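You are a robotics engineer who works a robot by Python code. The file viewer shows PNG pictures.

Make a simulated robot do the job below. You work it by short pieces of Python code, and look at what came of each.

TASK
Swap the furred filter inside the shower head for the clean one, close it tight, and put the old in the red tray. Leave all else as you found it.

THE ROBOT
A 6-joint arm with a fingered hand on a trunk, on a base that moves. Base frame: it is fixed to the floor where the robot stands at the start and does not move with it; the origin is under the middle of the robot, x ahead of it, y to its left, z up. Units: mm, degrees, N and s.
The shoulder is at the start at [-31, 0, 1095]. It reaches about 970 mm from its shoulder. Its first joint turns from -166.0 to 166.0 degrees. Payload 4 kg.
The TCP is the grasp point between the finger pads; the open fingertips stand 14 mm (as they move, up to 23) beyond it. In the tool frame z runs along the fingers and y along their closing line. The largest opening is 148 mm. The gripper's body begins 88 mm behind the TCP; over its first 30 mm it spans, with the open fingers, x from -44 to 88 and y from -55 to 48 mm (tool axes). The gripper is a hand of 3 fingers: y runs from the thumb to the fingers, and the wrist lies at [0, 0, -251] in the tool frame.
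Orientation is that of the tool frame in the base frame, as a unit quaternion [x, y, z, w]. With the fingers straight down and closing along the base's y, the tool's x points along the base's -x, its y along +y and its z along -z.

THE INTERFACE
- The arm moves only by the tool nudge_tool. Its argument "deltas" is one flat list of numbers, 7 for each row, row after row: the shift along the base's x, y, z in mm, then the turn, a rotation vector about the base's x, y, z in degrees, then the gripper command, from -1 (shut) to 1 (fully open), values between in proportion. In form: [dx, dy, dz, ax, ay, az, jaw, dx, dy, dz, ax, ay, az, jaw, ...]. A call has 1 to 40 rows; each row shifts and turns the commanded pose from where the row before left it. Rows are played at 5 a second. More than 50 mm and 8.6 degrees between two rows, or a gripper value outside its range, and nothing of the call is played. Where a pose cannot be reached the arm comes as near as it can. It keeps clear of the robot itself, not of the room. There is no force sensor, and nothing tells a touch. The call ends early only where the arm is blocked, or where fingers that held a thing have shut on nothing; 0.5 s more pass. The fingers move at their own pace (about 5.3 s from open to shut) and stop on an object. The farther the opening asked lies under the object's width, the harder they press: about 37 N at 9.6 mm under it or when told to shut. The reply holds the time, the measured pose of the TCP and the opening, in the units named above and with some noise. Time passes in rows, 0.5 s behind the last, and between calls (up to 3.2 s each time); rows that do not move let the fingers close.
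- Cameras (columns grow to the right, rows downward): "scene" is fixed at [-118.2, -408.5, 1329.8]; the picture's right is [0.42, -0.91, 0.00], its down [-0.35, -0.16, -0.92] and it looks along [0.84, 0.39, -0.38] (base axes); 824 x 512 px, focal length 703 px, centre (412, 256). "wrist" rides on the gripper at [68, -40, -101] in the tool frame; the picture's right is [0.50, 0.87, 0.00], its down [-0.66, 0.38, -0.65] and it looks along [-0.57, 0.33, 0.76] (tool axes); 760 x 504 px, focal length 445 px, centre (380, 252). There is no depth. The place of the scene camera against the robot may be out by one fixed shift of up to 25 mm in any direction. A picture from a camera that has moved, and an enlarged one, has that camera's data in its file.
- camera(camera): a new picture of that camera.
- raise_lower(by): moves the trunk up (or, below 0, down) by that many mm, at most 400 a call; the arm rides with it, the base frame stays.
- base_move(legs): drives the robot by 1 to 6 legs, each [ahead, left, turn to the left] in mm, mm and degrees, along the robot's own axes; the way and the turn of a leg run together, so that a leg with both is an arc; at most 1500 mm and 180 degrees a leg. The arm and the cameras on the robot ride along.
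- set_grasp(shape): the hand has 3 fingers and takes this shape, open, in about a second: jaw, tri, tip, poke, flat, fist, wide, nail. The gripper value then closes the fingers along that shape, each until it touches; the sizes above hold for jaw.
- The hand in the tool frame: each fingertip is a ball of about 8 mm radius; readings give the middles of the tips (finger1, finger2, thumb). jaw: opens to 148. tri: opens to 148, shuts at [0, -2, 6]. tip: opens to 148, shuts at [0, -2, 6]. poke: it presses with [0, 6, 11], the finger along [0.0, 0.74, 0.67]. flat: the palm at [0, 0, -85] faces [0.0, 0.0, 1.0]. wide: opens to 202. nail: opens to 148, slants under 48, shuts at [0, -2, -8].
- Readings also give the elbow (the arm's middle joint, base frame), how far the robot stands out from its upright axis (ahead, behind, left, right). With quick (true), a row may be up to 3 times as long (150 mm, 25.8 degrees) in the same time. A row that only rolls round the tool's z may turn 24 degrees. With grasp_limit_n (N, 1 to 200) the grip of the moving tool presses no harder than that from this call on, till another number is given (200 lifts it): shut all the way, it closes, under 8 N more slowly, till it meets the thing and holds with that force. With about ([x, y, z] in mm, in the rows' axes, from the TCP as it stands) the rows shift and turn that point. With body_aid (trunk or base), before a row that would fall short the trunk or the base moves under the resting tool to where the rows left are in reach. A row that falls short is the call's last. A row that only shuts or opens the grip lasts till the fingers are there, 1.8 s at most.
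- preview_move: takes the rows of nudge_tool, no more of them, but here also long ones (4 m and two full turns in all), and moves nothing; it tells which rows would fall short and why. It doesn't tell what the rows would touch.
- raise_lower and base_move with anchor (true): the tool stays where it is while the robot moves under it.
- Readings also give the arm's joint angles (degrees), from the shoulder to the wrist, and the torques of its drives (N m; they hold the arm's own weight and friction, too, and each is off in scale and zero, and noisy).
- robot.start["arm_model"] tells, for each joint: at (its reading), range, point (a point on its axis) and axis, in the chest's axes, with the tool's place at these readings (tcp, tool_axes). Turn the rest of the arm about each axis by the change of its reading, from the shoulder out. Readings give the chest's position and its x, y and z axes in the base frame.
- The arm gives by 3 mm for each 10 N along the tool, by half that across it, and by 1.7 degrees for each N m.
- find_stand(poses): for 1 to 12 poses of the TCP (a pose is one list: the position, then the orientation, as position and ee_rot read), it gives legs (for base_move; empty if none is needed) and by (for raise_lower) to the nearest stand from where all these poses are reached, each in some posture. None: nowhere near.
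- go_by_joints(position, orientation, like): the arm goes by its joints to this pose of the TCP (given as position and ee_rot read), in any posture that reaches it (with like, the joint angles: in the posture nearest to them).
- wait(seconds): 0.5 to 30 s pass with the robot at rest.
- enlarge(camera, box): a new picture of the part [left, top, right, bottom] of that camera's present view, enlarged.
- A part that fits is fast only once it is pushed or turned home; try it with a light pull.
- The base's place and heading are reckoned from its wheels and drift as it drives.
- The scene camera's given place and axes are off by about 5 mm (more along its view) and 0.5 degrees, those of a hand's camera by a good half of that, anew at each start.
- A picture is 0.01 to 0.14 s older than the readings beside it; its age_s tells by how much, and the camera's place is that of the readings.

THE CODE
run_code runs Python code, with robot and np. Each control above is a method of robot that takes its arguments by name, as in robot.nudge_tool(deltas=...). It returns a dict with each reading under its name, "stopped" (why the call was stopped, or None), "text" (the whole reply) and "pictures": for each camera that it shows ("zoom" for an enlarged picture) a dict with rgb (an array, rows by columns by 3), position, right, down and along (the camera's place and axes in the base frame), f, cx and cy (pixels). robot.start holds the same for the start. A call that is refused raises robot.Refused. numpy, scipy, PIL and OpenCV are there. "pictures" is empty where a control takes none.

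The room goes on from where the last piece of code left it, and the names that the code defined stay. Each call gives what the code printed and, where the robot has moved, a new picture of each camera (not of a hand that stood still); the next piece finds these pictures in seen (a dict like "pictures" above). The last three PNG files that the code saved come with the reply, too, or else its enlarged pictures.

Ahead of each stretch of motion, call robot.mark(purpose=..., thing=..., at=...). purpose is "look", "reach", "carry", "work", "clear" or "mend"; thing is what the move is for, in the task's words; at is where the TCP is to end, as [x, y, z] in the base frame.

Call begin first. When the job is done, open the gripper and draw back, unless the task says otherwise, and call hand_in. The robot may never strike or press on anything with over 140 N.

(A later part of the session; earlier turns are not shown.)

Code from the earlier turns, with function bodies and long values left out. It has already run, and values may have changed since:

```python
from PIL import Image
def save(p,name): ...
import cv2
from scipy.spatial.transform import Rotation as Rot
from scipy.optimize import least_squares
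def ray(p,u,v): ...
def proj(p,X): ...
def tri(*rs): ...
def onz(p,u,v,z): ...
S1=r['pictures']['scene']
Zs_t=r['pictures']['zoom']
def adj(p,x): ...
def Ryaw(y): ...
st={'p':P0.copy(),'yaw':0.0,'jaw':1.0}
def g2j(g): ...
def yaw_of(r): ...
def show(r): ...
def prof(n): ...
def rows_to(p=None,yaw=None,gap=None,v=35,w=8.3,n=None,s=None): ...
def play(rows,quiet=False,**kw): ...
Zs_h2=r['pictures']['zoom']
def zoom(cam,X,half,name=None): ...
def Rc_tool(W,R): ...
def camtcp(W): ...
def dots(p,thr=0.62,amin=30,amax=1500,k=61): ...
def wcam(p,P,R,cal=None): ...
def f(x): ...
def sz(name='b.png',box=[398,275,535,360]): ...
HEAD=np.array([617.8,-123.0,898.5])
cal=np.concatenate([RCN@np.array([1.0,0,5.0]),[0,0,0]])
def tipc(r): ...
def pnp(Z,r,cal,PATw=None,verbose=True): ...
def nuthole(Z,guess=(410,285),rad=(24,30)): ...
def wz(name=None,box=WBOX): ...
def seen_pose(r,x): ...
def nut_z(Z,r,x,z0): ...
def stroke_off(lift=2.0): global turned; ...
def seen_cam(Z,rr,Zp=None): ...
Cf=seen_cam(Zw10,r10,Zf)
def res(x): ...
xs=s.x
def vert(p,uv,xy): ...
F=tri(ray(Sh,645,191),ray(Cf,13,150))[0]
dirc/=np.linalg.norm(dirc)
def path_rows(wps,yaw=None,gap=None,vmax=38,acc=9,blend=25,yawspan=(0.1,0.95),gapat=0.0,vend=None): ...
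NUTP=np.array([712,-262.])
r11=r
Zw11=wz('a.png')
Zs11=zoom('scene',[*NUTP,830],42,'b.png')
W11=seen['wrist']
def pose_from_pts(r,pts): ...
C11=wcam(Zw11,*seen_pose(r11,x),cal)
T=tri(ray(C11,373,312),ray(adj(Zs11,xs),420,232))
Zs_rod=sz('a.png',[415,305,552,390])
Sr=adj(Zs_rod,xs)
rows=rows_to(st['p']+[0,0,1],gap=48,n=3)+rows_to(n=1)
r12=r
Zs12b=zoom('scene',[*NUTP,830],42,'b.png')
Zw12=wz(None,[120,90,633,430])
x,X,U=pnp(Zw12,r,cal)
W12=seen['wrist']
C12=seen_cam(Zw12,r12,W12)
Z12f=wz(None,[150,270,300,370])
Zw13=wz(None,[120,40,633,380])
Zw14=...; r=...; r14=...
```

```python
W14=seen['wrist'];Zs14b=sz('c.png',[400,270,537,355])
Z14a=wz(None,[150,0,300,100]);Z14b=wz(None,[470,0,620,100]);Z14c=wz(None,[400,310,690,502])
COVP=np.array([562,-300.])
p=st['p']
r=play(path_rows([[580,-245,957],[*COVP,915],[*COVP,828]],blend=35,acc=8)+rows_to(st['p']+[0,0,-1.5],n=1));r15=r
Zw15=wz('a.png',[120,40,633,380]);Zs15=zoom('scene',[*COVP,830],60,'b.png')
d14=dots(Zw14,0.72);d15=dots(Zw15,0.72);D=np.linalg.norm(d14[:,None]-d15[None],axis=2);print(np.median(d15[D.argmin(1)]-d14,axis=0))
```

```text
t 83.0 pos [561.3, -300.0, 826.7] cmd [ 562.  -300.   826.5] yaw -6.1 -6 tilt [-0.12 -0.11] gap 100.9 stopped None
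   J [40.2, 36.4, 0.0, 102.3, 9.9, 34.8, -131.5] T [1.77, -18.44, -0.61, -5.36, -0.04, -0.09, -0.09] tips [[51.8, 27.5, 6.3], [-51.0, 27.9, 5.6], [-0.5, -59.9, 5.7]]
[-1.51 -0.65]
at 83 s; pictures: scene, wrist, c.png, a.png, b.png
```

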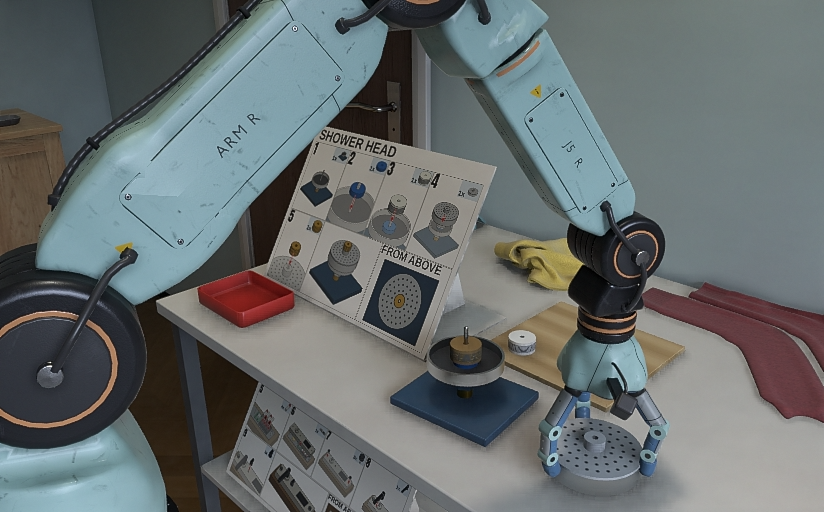

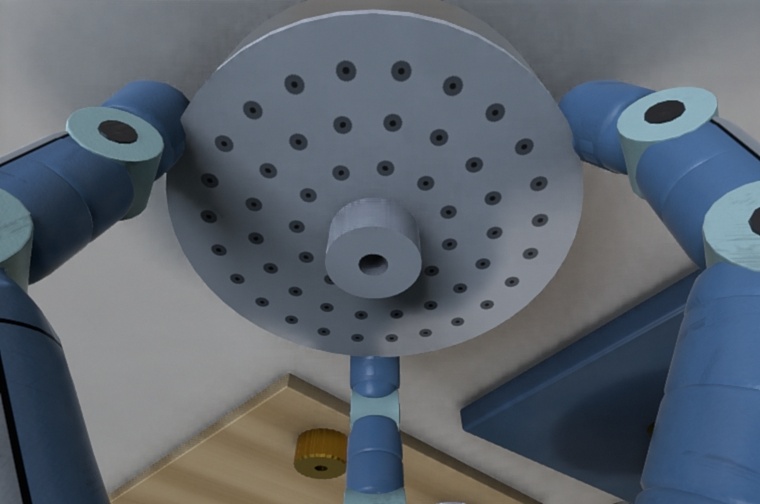

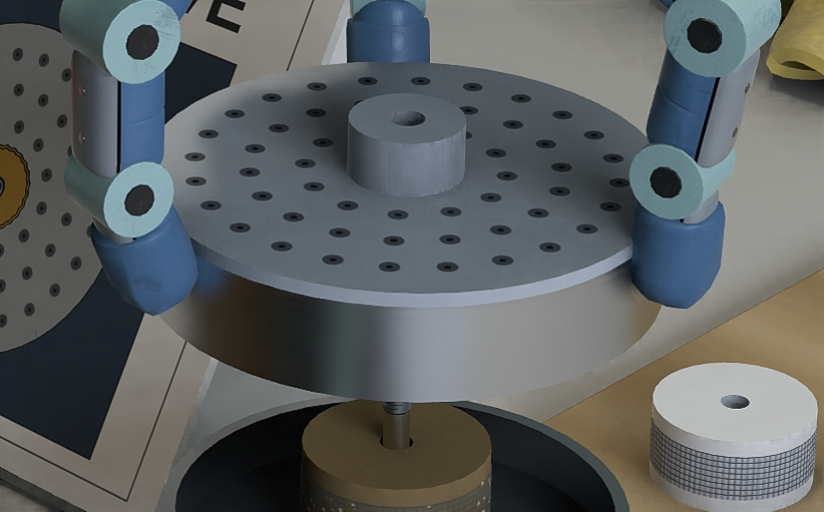

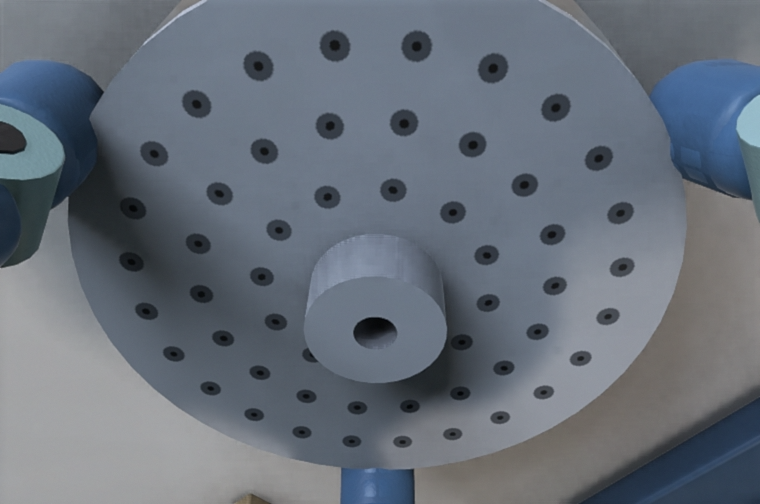

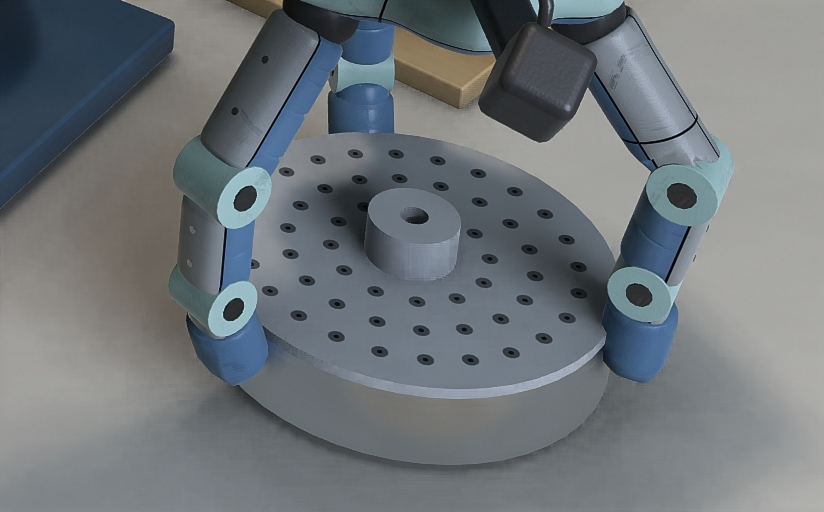

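```python
W15=seen['wrist']
Zs_o=sz('a.png',[415,305,552,390]);So=adj(Zs_o,xs)
Zs_c=sz('b.png',[390,150,600,380])
NUT=onz(adj(Zs12b,xs),418,268,828.5);print(NUT)
print(tri(ray(adj(Zs_h2,xs),645,191),ray(Cf,13,150),ray(C12,219,337)))
x=pose_from_pts(r15,[(W15,289,384,[668.4,-295.3,814]),(W15,321,468,NUT)])
```

```text
[ 709.27 -263.77  828.5 ]
(array([ 769.53, -155.21,  834.63]), [0.18, 0.11, 0.25])
seen TCP [ 562.21 -299.25  828.12] [ 0.91  0.75  1.42 -0.1  -0.02  0.21] 2.6
at 83 s; pictures: a.png, b.png
```

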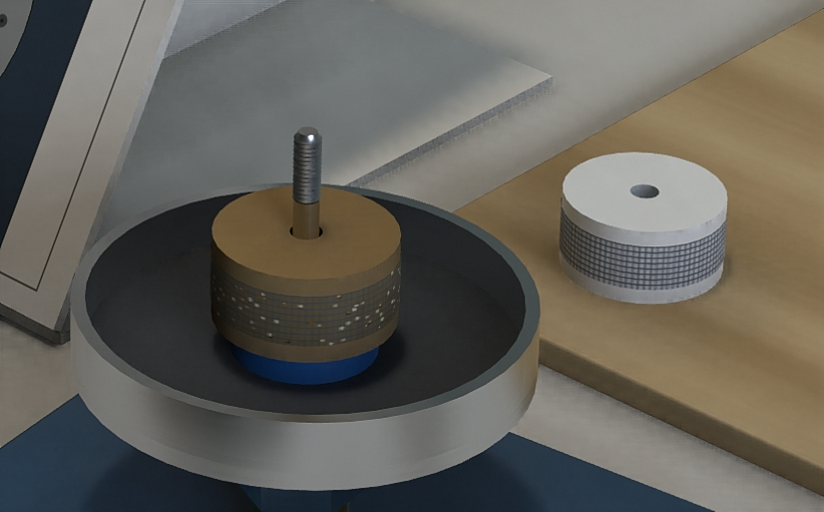

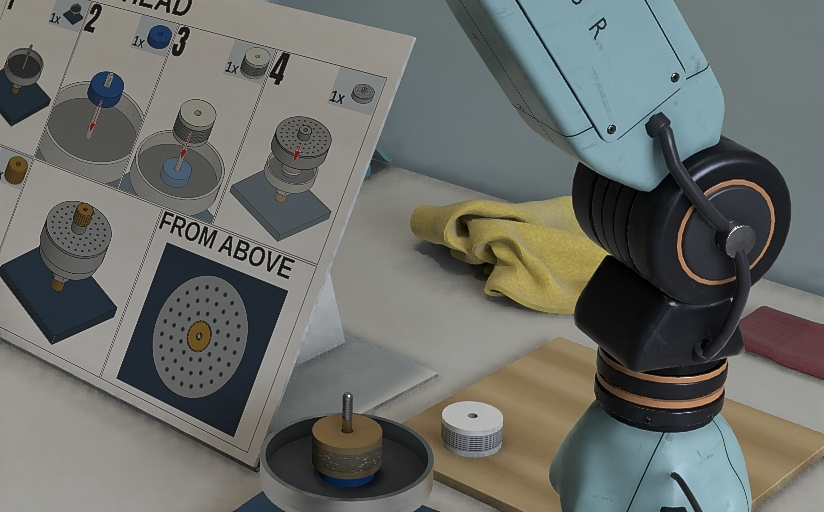

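```python
F=np.array([769.5,-155.2,834.6])
ft=vert(So,(306,231),HEAD[:2]);print('filter top',ft,np.linalg.norm(onz(So,211.5,231,ft[2])-onz(So,401.5,232,ft[2])),np.linalg.norm(onz(So,289.5,231,ft[2])-onz(So,323.5,231,ft[2])))
print('filter bottom',vert(So,(306,362),HEAD[:2]-20*dirc))
Rb=np.linalg.norm(onz(So,72,300,880)-onz(So,540,302,880))/2;print('bowl R',Rb,np.linalg.norm(onz(So,86,300,880)-onz(So,527,302,880))/2,'rim',vert(So,(306,422),HEAD[:2]-Rb*dirc))
print('spacer bottom',vert(So,(306,384),HEAD[:2]-16*dirc))
Sc=adj(Zs_c,xs)
print('card foot corner',tri(ray(Sc,436,374),ray(C12,274,399)))
c1=tri(ray(Sc,234,437),ray(C12,492,321));c2=tri(ray(Sc,117,378),ray(C12,590,385));print(c1,c2)
x=pose_from_pts(r14,[(W14,15,17,[668.4,-295.3,814]),(W14,192,376,[948.8,-170.8,814])]);C14=wcam(W14,*seen_pose(r14,x),cal)
c3=tri(ray(Sc,288,290),ray(C14,429,400));c4=tri(ray(Sc,166,242),ray(C14,546,465));print(c3,c4)
up=c3[0]-c1[0];up/=np.linalg.norm(up);lat=c4[0]-c3[0];lat[2]=0;lat/=np.linalg.norm(lat);nn=np.cross(up,lat)
def onplane(p,uv,X,n):
    o,d=ray(p,*uv);return o+d*((X-o)@n)/(d@n)
print(up,lat,[onplane(Sc,uv,c1[0],nn) for uv in((410,37),(253,457))],[onplane(adj(S1,xs),uv,c1[0],nn) for uv in((319,125),(264,276))])
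for uv in [(436,333),(241,220),(680,238),(478,141)]: print('tray rim',onz(adj(Zs_t,xs),*uv,838))
print('tray foot',onz(adj(Zs_t,xs),445,403,808.3))
```

```text
filter top [ 617.77 -122.93  895.45] 39.778505609455884 7.123362540793075
filter bottom [ 599.15 -130.24  875.81]
bowl R 49.20937627775769 46.36904629470385 rim [ 571.75 -140.35  879.62]
spacer bottom [ 602.95 -128.98  868.08]
card foot corner (array([ 854.51, -104.33,  814.1 ]), [0.26, 0.26])
(array([706.92, -10.94, 820.05]), [1.24, 1.24]) (array([738.6 ,  91.62, 822.67]), [3.32, 3.32])
seen TCP [ 615.65 -124.63  955.39] [-1.95 -0.33  1.09  0.04 -0.24 -0.23] 2.5
(array([757.33, -29.19, 907.77]), [0.02, 0.02]) (array([783.3 ,  73.79, 916.58]), [1.09, 1.09])
[ 0.49 -0.18  0.85] [0.24 0.97 0.  ] [array([ 842.33,  -80.05, 1063.75]), array([697.83, -29.42, 812.98])] [array([ 941.18,  277.27, 1077.7 ]), array([800.33, 320.84, 835.59])]
tray rim [663.68 268.03 838.  ]
tray rim [710.   391.24 838.  ]
tray rim [760.84 233.17 838.  ]
tray rim [804.39 354.7  838.  ]
tray foot [667.75 271.07 808.3 ]
at 83 s; pictures: none, as the robot has not moved
```

```python
robot.mark(purpose='clear',thing='cover',at=[562,-300,880])
r=play(rows_to(st['p']+[0,0,-1],n=1)+rows_to(gap=128,n=2));r16=r
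Zw16=wz(None,[120,40,633,380]);Zs16=zoom('scene',[*COVP,830],60)
robot.mark(purpose='reach',thing='furred filter',at=[618,-123,893])
r=play(path_rows([[*COVP,900],[580,-245,957],[618.3,-122.5,955],[618.3,-122.5,912]],gap=64,gapat=0.3,blend=30));r17=r
Zw17=wz('a.png',[120,20,633,360]);Zs17=sz()
```

```text
t 84.4 pos [561.3, -301.7, 826.2] cmd [ 562.  -300.   825.5] yaw -6.1 -6 tilt [-0.13 -0.22] gap 129.7 stopped None
   J [40.2, 36.5, 0.0, 102.3, 9.9, 34.7, -131.5] T [2.07, -18.49, -0.5, -4.73, 0.0, -0.01, -0.11] tips [[63.3, 36.5, 5.9], [-62.1, 36.4, 6.2], [-0.7, -71.8, 6.6]]
t 87.5 pos [615.6, -123.8, 912.4] cmd [ 618.3 -122.5  912. ] yaw -6.1 -6 tilt [-0.12 -0.11] gap 62.5 stopped None
   J [19.3, 21.4, 0.0, 109.4, 4.3, 40.9, -105.8] T [1.32, -16.35, -0.56, -5.16, 0.0, 0.0, -0.14] tips [[34.3, 20.1, 5.6], [-33.8, 19.5, 6.3], [-0.3, -40.2, 5.8]]
at 87 s; pictures: scene, wrist, a.png, b.png
```

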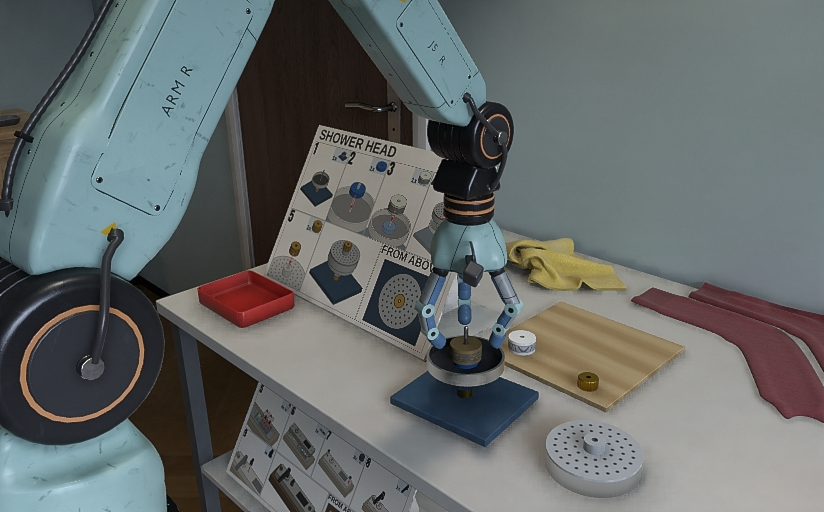

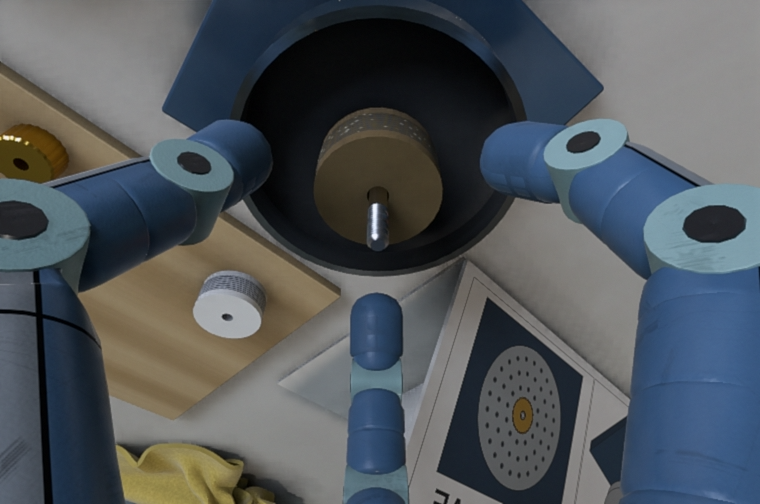

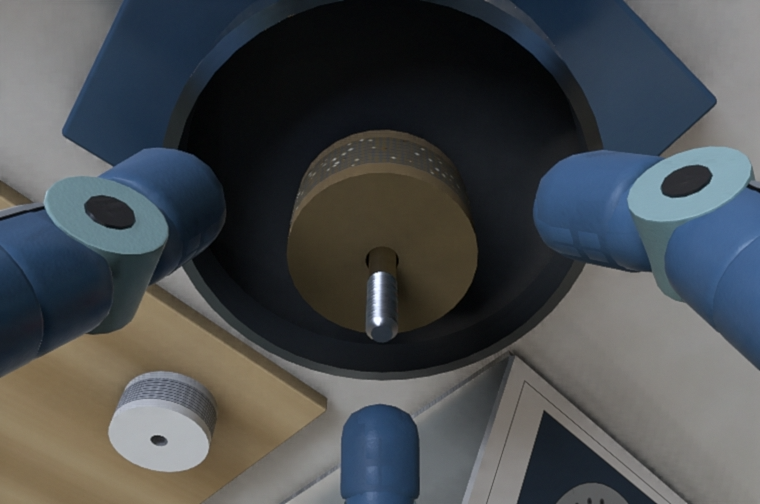

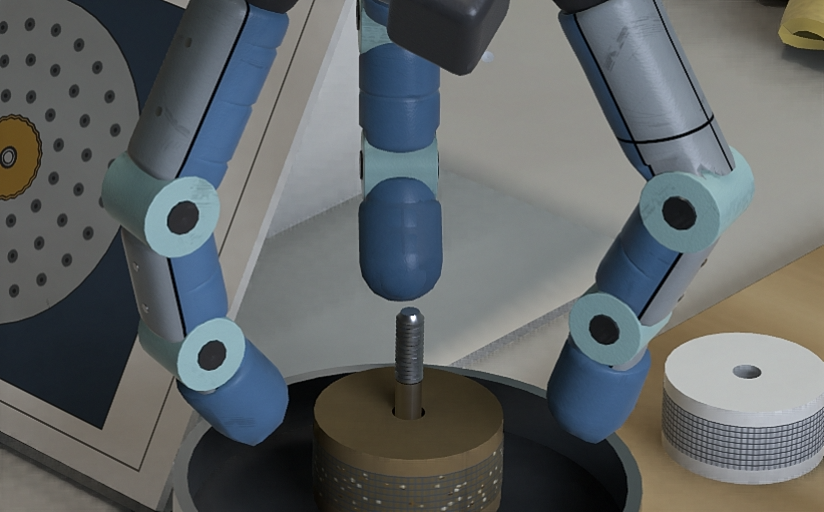

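```python
from scipy.ndimage import map_coordinates,gaussian_filter
W17=seen['wrist']
ROD=np.array([617.8,-123.0,919.1])
def circ(c,n,R,th):
    n=np.array(n,float);n/=np.linalg.norm(n);a=np.array([1.,0,0]);a-=n*(a@n);a/=np.linalg.norm(a);b=np.cross(n,a)
    return np.array(c)+R*(np.cos(th)[:,None]*a+np.sin(th)[:,None]*b)
def edges(cam,c,n,R,th,w=5,ming=3,sign=0,sg=0.9):
    im=gaussian_filter(np.asarray(cam['rgb']).astype(float),(sg,sg,0))
    U=proj(cam,circ(c,n,R,th));T=proj(cam,circ(c,n,R,th+1e-3))-U;N=np.stack([T[:,1],-T[:,0]],1);N/=np.linalg.norm(N,axis=1)[:,None]
    N*=np.sign(((U-proj(cam,c))*N).sum(1))[:,None]
    ts=np.arange(-w,w+0.01,0.25);out=[]
    H,Wd=im.shape[:2]
    for u,nn in zip(U,N):
        if not(w<u[0]<Wd-w and w<u[1]<H-w): continue
        pr=0
        for k in(-1.5,0,1.5):
            q=u+ts[:,None]*nn+k*np.array([-nn[1],nn[0]])-0.5
            pr=pr+np.stack([map_coordinates(im[...,ch],q.T[::-1],order=1) for ch in range(3)],1)/3
        gr=gaussian_filter(np.gradient(pr,0.25,axis=0),(2,0));g=np.linalg.norm(gr,axis=1) if sign==0 else sign*gr.sum(1)/1.73
        i=g.argmax()
        if g[i]>ming and 1<i<len(ts)-2: out.append(u+nn*(ts[i]+0.25*0.5*(g[i-1]-g[i+1])/(g[i-1]-2*g[i]+g[i+1])))
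    return np.array(out).reshape(-1,2)
TH=np.linspace(0,2*np.pi,720,endpoint=False)
def cdist(cam,c,n,R,E):
    U=proj(cam,circ(c,n,R,TH));i=np.linalg.norm(E[:,None]-U[None],axis=2).argmin(1)
    T=U[(i+1)%720]-U[i-1];T/=np.linalg.norm(T,axis=1)[:,None];d=E-U[i]
    return d[:,0]*T[:,1]-d[:,1]*T[:,0]
def arc(*rs,step=3): return np.radians(np.concatenate([np.arange(a,b,step) for a,b in rs]))
def draw(cam,circs,Es,name,sc=2):
    im=cv2.resize(np.ascontiguousarray(cam['rgb']),None,fx=sc,fy=sc,interpolation=cv2.INTER_CUBIC)
    for c in circs: cv2.polylines(im,[np.round((proj(cam,circ(*c,TH))*sc-0.5)*16).astype(np.int32)],True,(255,0,0),1,cv2.LINE_AA,4)
    for E in Es:
        for e in E: cv2.circle(im,tuple(np.round(e*sc-0.5).astype(int)),1,(0,255,0),-1)
    Image.fromarray(im).save(name)
UP=np.array([0,0,1.])
pts17=[(Zw17,382,329,ROD),(Zw17,158.5,440,F),(W17,21,164,NUT),(W17,279,382,[854.5,-104.3,814.1]),(W17,173,418,[948.8,-170.8,814])]
x=pose_from_pts(r17,pts17)
FT=np.array([617.77,-122.93,895.45]);RIM=np.array([617.8,-123,879.6])
cam=wcam(Zw17,*seen_pose(r17,x),cal)
E1=edges(cam,FT,UP,19.9,arc((-75,125)),w=7,sign=-1);E2=edges(cam,RIM,UP,49.4,arc((-25,70)),w=6,sign=1)
def f(y):
    P,R=seen_pose(r17,y);cam=wcam(Zw17,P,R,cal)
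    return np.concatenate([cdist(cam,FT+[y[7],y[8],0],UP,y[9],E1)/1.0,cdist(cam,RIM,UP,y[6],E2)/1.0]+[(proj(wcam(Z,P,R,cal),X)-[u,v])*445/Z['f']/0.7 for Z,u,v,X in pts17]+[y[3:6]/0.25,y[7:9]/0.3])
s=least_squares(f,np.r_[x,49.4,0,0,19.9],loss='soft_l1');x17=s.x[:6];print(s.x,s.cost,seen_pose(r17,x17)[0])
C17=wcam(Zw17,*seen_pose(r17,x17),cal)
draw(C17,[(FT+[s.x[7],s.x[8],0],UP,s.x[9]),(RIM,UP,s.x[6]),(ROD,UP,1.8),(ROD-[0,0,1.2],UP,3)],[E1,E2],'a.png')
```

```text
seen TCP [ 617.28 -123.67  913.99] [ 1.68  0.13  1.59 -0.1   0.23 -0.12] 10.3
Traceback (most recent call last):
  File "code35", line 45, in <module>
    s=least_squares(f,np.r_[x,49.4,0,0,19.9],loss='soft_l1');x17=s.x[:6];print(s.x,s.cost,seen_pose(r17,x17)[0])
  File "code35", line 43, in f
    P,R=seen_pose(r17,y);cam=wcam(Zw17,P,R,cal)
        ~~~~~~~~~^^^^^^^
  File "code23", line 8, in seen_pose
    return np.array(r['position'])+x[:3],Rot.from_rotvec(np.radians(x[3:])).as_matrix()@Rot.from_quat(r['ee_rot']).as_matrix()
                                         ~~~~~~~~~~~~~~~^^^^^^^^^^^^^^^^^^^
ValueError: Expected `rot_vec` to have shape (3,) or (N, 3), got (7,)
at 87 s; pictures: none, as the robot has not moved
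```

```python
def seen_pose(r,x):
    return np.array(r['position'])+x[:3],Rot.from_rotvec(np.radians(x[3:6])).as_matrix()@Rot.from_quat(r['ee_rot']).as_matrix()
s=least_squares(f,np.r_[x,49.4,0,0,19.9],loss='soft_l1');x17=s.x[:6];print(s.x,s.cost,seen_pose(r17,x17)[0],s.fun[-15:])
C17=wcam(Zw17,*seen_pose(r17,x17),cal)
draw(C17,[(FT+[s.x[7],s.x[8],0],UP,s.x[9]),(RIM,UP,s.x[6]),(ROD,UP,1.8),(ROD-[0,0,1.2],UP,3)],[E1,E2],'a.png')
```

```text
[ 1.52  0.02  1.42 -0.17  0.28 -0.07 49.78  0.31 -0.01 19.88] 19.060259755807103 [ 617.12 -123.78  913.82] [ 0.07  2.35  0.09 -0.36  0.22 -0.29 -1.47 -1.13  0.59  3.45 -0.66  1.13
 -0.26  1.03 -0.05]
at 87 s; pictures: a.png
```

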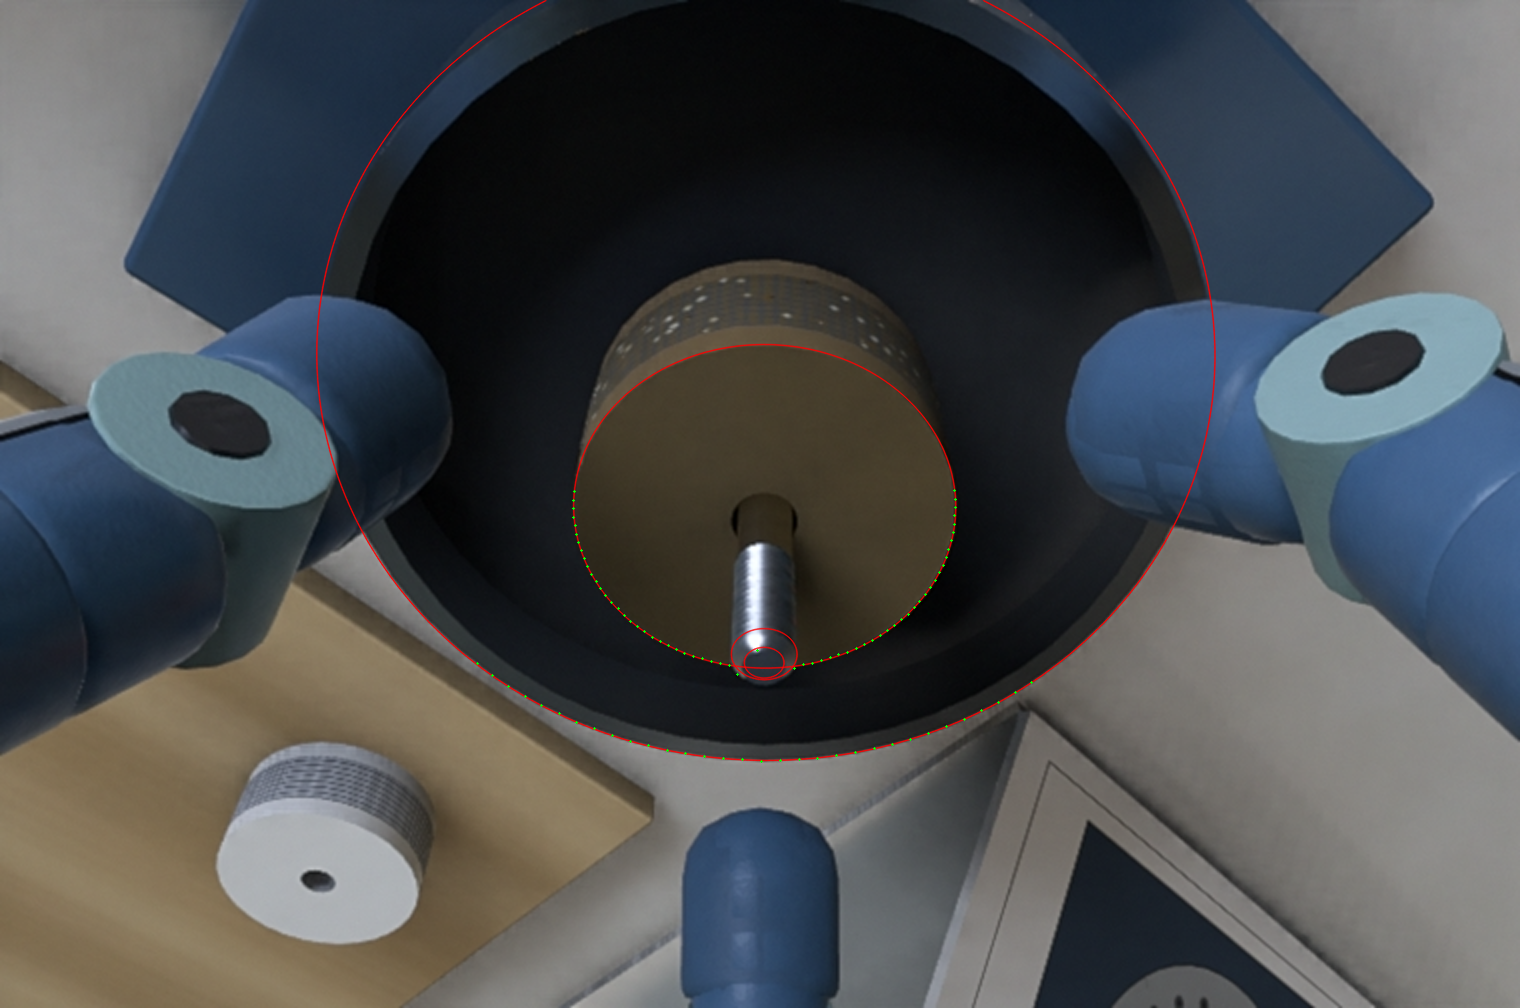

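```python
Z17b=wz(None,[280,100,490,280])
r=play(rows_to(st['p']+[0.4,0.5,-20.5],v=8)+rows_to(gap=0,n=2),grasp_limit_n=10);r18=r
Zw18=wz('c.png');Zs18=sz('x.png',[415,305,552,390]);print(tipc(r))
if 34<r['finger_gap']<42:
    robot.mark(purpose='carry',thing='furred filter, to the red tray',at=[735,312,830])
    r=play(rows_to(st['p']+[0,0,54],v=9));r19=r
    Zw19=wz('a.png');Zs19=sz()
```

```text
t 90.1 pos [618.6, -121.1, 891.5] cmd [ 618.7 -122.   891.5] yaw -6.1 -6 tilt [-0.13 -0.22] gap 33.9 stopped None
   J [19.0, 23.7, 0.0, 109.9, 4.5, 38.1, -105.8] T [1.1, -16.05, -0.63, -4.89, -0.11, 0.3, -0.11] tips [[21.2, 11.9, 6.5], [-21.4, 11.7, 5.3], [0.2, -24.5, 6.3]]
(array([-0.04, -0.1 ]), np.float64(24.39975469461823), array([ 618.63, -121.21,  891.5 ]))
at 90 s; pictures: scene, wrist, c.png, x.png
```

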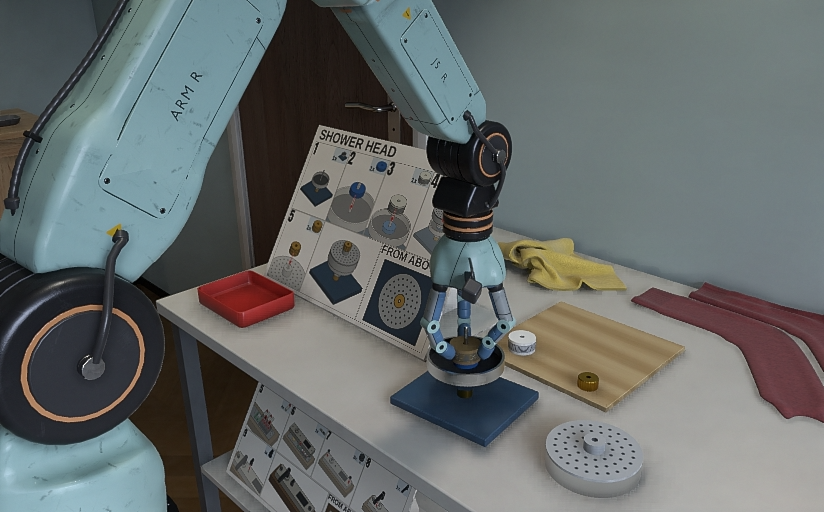

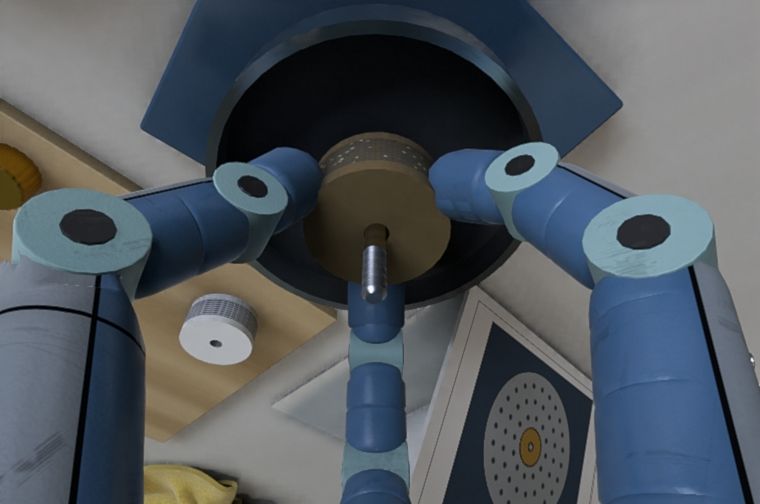

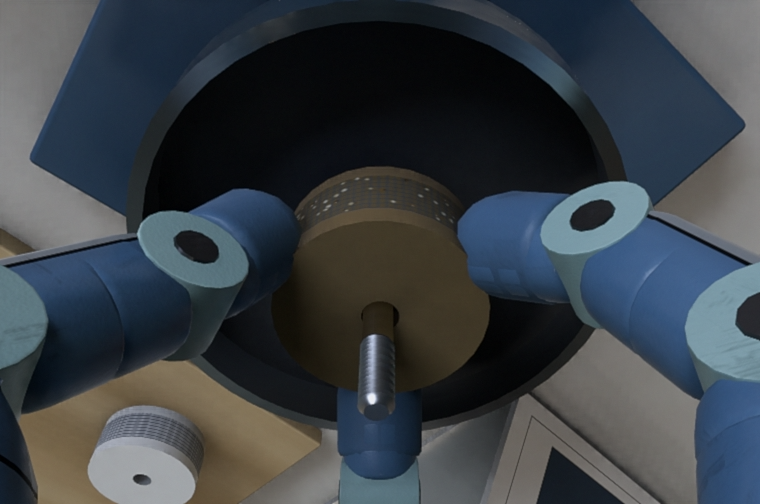

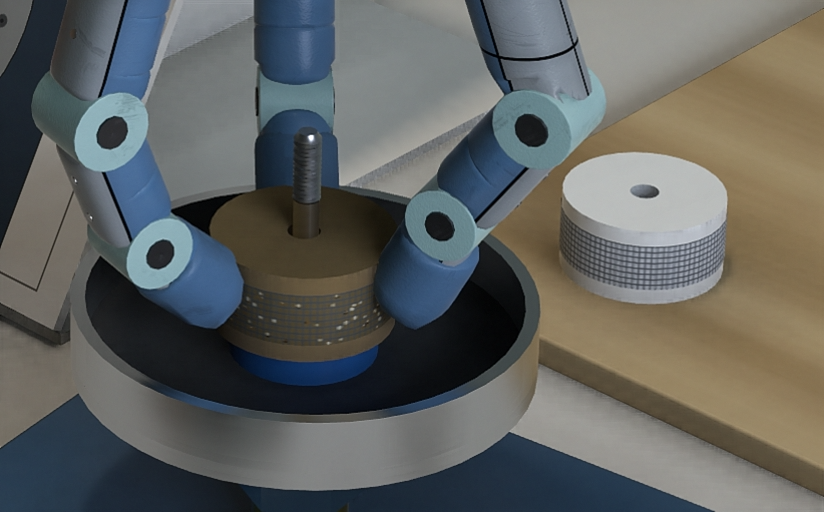

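```python
W18=seen['wrist']
robot.mark(purpose='carry',thing='furred filter, to the red tray',at=[735,312,830])
r=play(rows_to(st['p']+[0,-0.3,54],v=9));r19=r
Zw19=wz('a.png');Zs19=sz();Zs19b=sz('c.png',[415,305,552,390])
print(robot.preview_move(deltas=[110,430,0,0,0,0,-1,0,0,-115,0,0,0,-1])['text'])
```

```text
t 92.4 pos [618.4, -123.3, 945.4] cmd [ 618.7 -122.3  945.5] yaw -6.1 -6 tilt [-0.13 -0.22] gap 34.9 stopped None
   J [19.4, 18.2, 0.0, 108.1, 3.9, 45.4, -105.4] T [0.8, -15.43, -0.49, -6.05, -0.08, 0.07, -0.07] tips [[21.2, 11.9, 6.5], [-21.4, 11.7, 5.3], [0.2, -24.5, 6.3]]
every row is in reach
fingertips at the last pose, as now bent (base frame): [[708.0, 321.0, 824.0], [750.0, 316.0, 824.0], [725.0, 282.0, 824.0]]
at 92 s; pictures: scene, wrist, a.png, b.png, c.png
```

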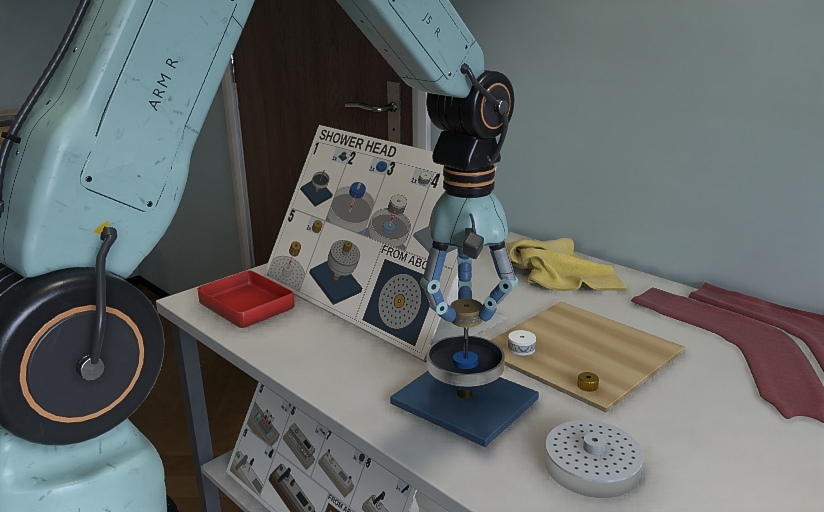

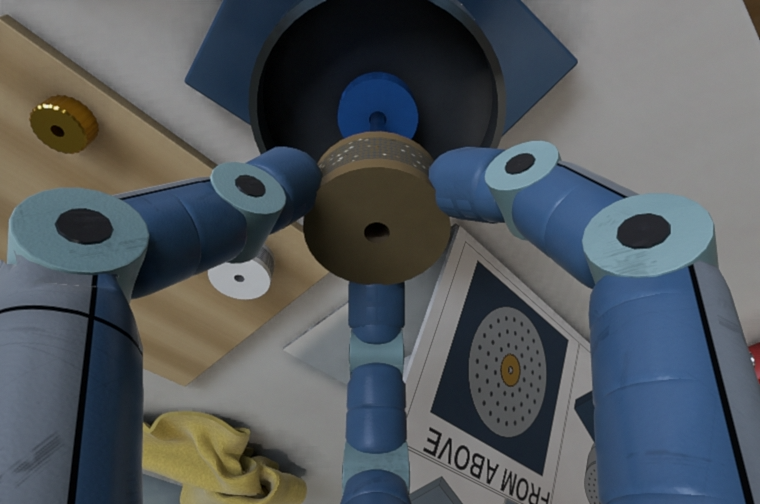

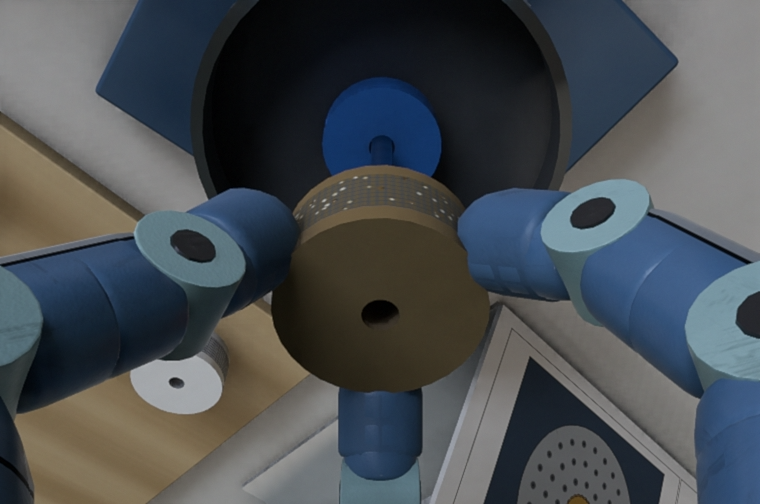

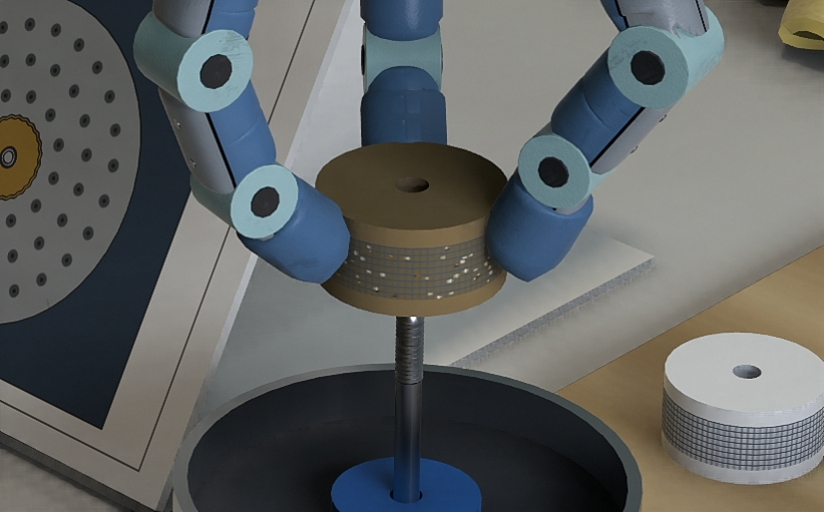

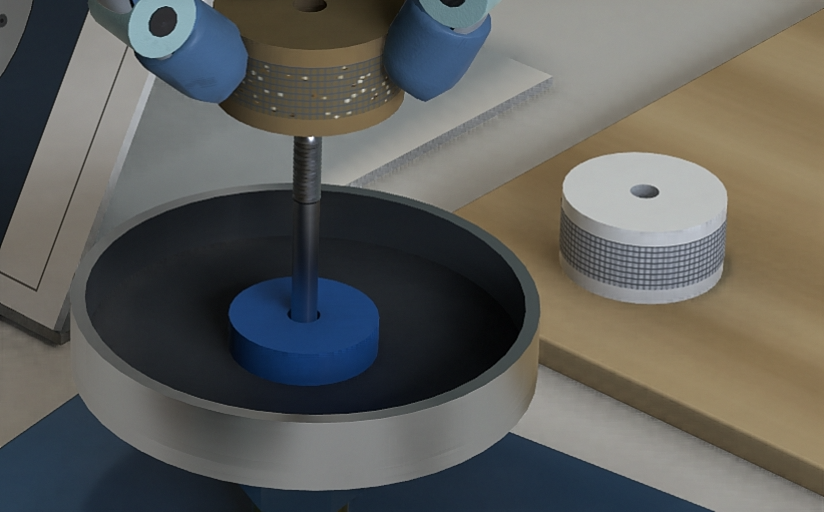

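```python
W19=seen['wrist']
r=play(path_rows([[630,-40,953],[722,275,930],[739,314,895],[739,314,862]],blend=45));r20=r
Zs20=sz('b.png',[170,230,330,330])
```

```text
t 96.5 pos [736.7, 313.9, 859.4] cmd [739. 314. 862.] yaw -6.2 -6 tilt [ 0.23 -0.01] gap 34.3 stopped None
   J [-26.9, 47.7, 0.0, 68.5, -5.0, 55.6, -54.1] T [-0.9, -23.15, -0.64, -6.33, -0.03, -0.06, -0.13] tips [[21.2, 11.9, 6.5], [-21.4, 11.7, 5.3], [0.2, -24.5, 6.3]]
at 96 s; pictures: scene, wrist, b.png
```

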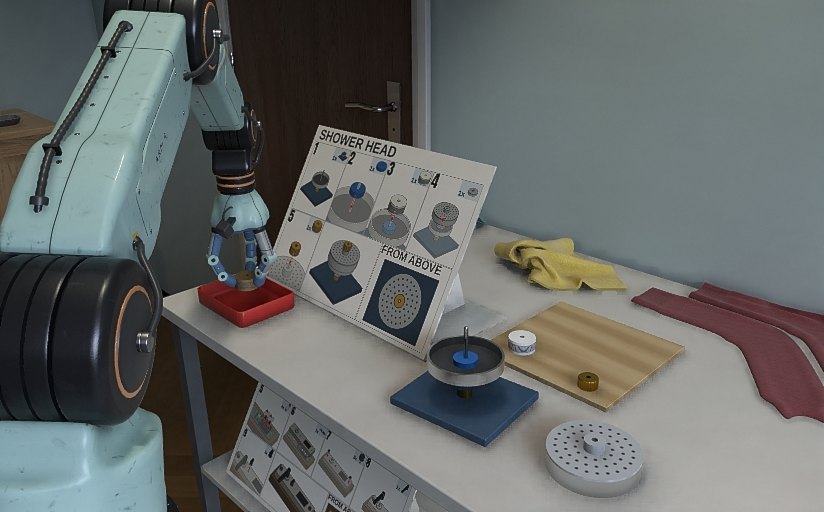

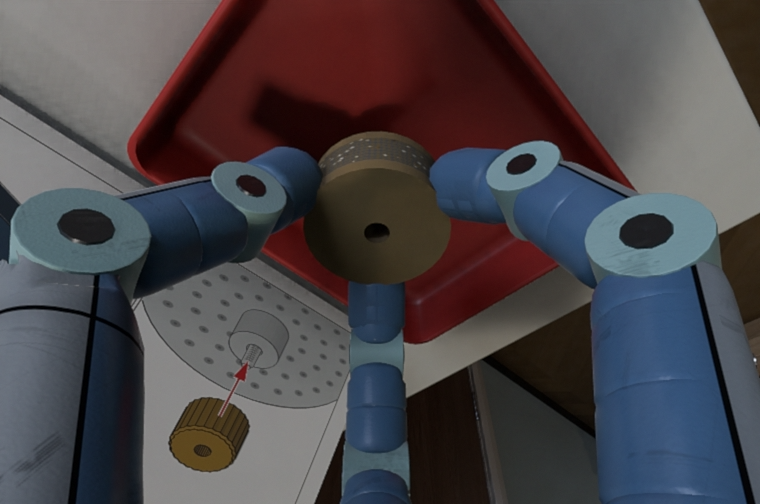

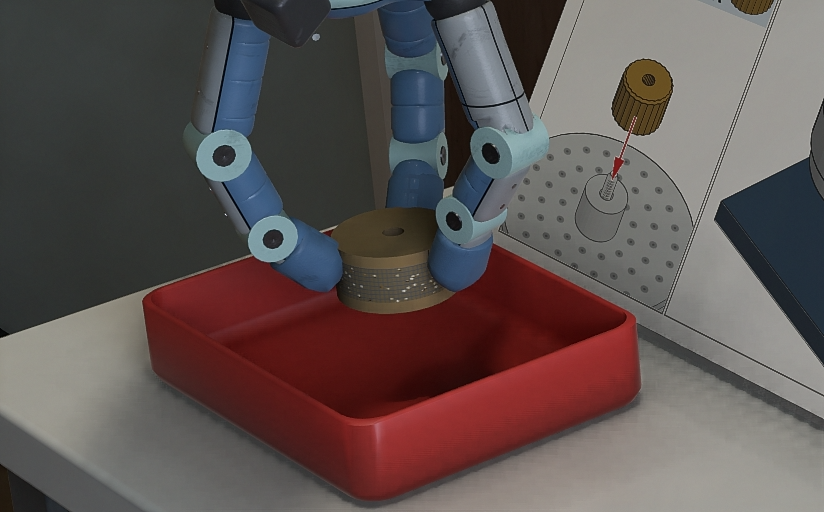

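```python
W20=seen['wrist'];C20=wcam(W20,*seen_pose(r20,np.array([0,0,1.3,-0.15,0.1,-0.15])),cal)
print(vert(adj(Zs20,xs),(393,231),[736.7,313.9]))
print(tri(ray(C20,129,150),ray(adj(Zs20,xs),634,318)),tri(ray(C20,420,344),ray(adj(Zs_t,xs),478,141)),tri(ray(C20,414,300),ray(adj(Zs_t,xs),479,201)))
Zw20=wz()
r=play(rows_to(st['p']+[0,0,-31],v=9)+rows_to(st['p']+[0,0,-1],n=1));r21=r
Zs21=sz('b.png',[170,230,330,330]);Zw21=wz('a.png')
```

```text
[739.78 310.12 863.97]
(array([762.48, 237.76, 833.57]), [3.3, 3.3]) (array([817.26, 368.26, 828.84]), [2.79, 2.79]) (array([809.86, 363.7 , 807.59]), [1.59, 1.59])
t 98.3 pos [737.6, 312.4, 828.9] cmd [739. 314. 830.] yaw -6.2 -6 tilt [ 0.23 -0.01] gap 34.3 stopped None
   J [-26.6, 50.5, 0.0, 68.7, -5.2, 52.7, -54.1] T [-0.99, -22.87, -0.64, -6.0, -0.03, -0.04, -0.09] tips [[21.2, 11.9, 6.5], [-21.4, 11.7, 5.3], [0.2, -24.5, 6.3]]
at 98 s; pictures: scene, wrist, b.png, a.png
```

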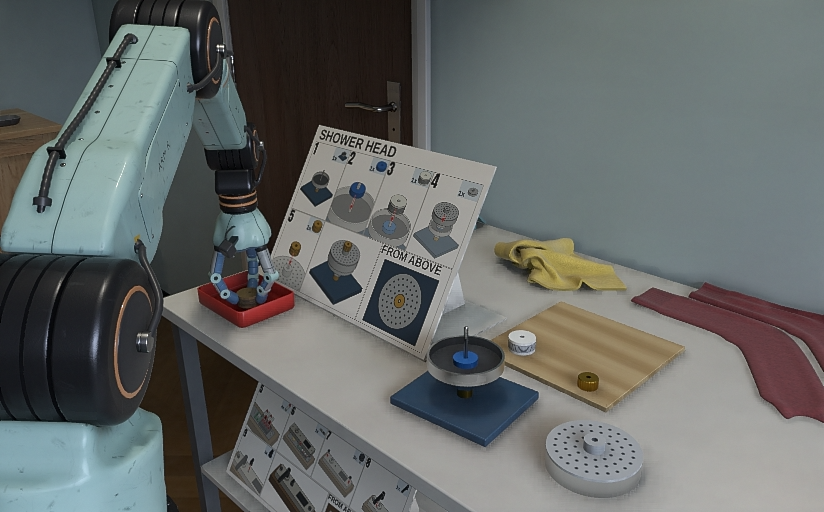

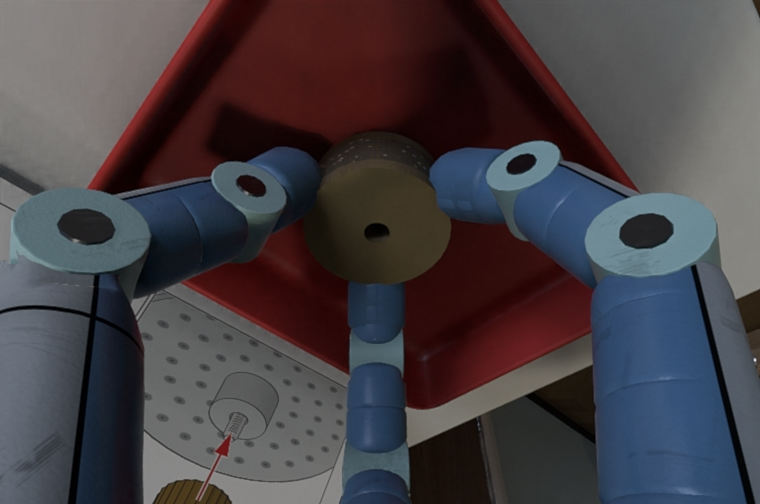

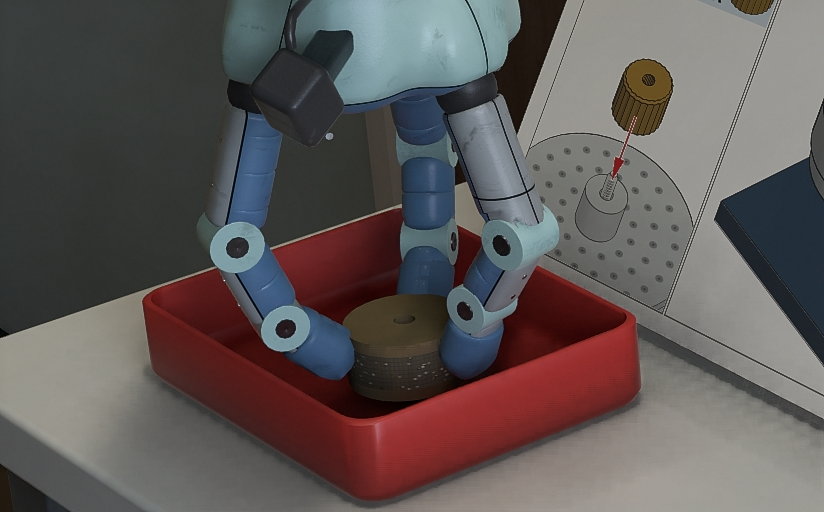

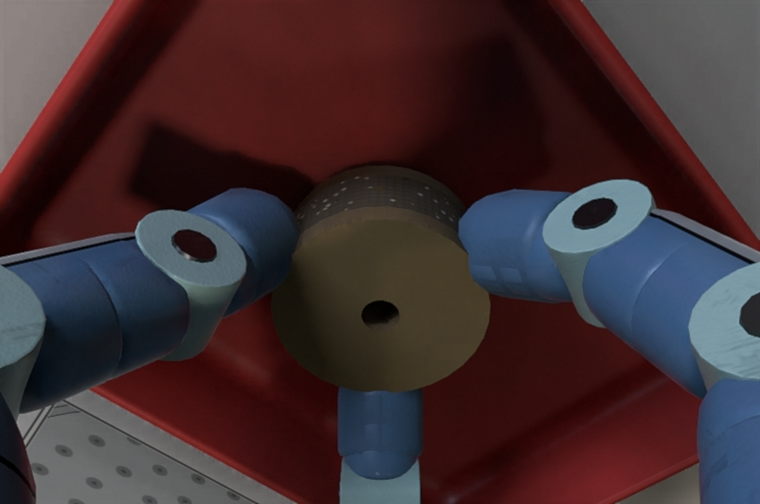

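```python
r=play(rows_to(st['p']+[0,0,-2.5],n=2),quiet=True)
robot.mark(purpose='clear',thing='furred filter',at=[739,314,880])
r=play(rows_to(gap=55,n=2))
robot.mark(purpose='reach',thing='clean filter',at=[770,-155,831])
r=play(path_rows([[739,314,915],[655,-120,968],[770.5,-154.5,940],[770.5,-154.5,850]],gap=62,gapat=0.25,blend=45));r22=r
Zw22=wz('a.png');Zs22=sz('b.png',[455,295,592,380]);Zt=sz('c.png',[170,230,330,330])
```

```text
t 100.4 pos [737.5, 312.1, 827.2] cmd [739.  314.  827.5] yaw -6.2 -6 tilt [ 0.23 -0.01] gap 54.0 stopped None
   J [-26.6, 50.6, 0.0, 68.7, -5.2, 52.6, -54.1] T [-1.09, -22.96, -0.43, -6.13, -0.02, 0.09, -0.13] tips [[31.4, 17.9, 6.0], [-29.9, 17.9, 5.9], [0.4, -35.6, 6.5]]
t 105.5 pos [768.9, -154.6, 849.9] cmd [ 770.5 -154.5  850. ] yaw -6.2 -6 tilt [ 0.23 -0.01] gap 61.5 stopped None
   J [17.3, 46.3, 0.0, 72.3, 3.4, 52.7, -102.7] T [1.46, -22.73, -0.72, -5.91, 0.0, -0.05, -0.09] tips [[34.0, 20.5, 5.4], [-33.4, 18.6, 5.4], [-0.1, -38.4, 5.8]]
at 105 s; pictures: scene, wrist, a.png, b.png, c.png
```

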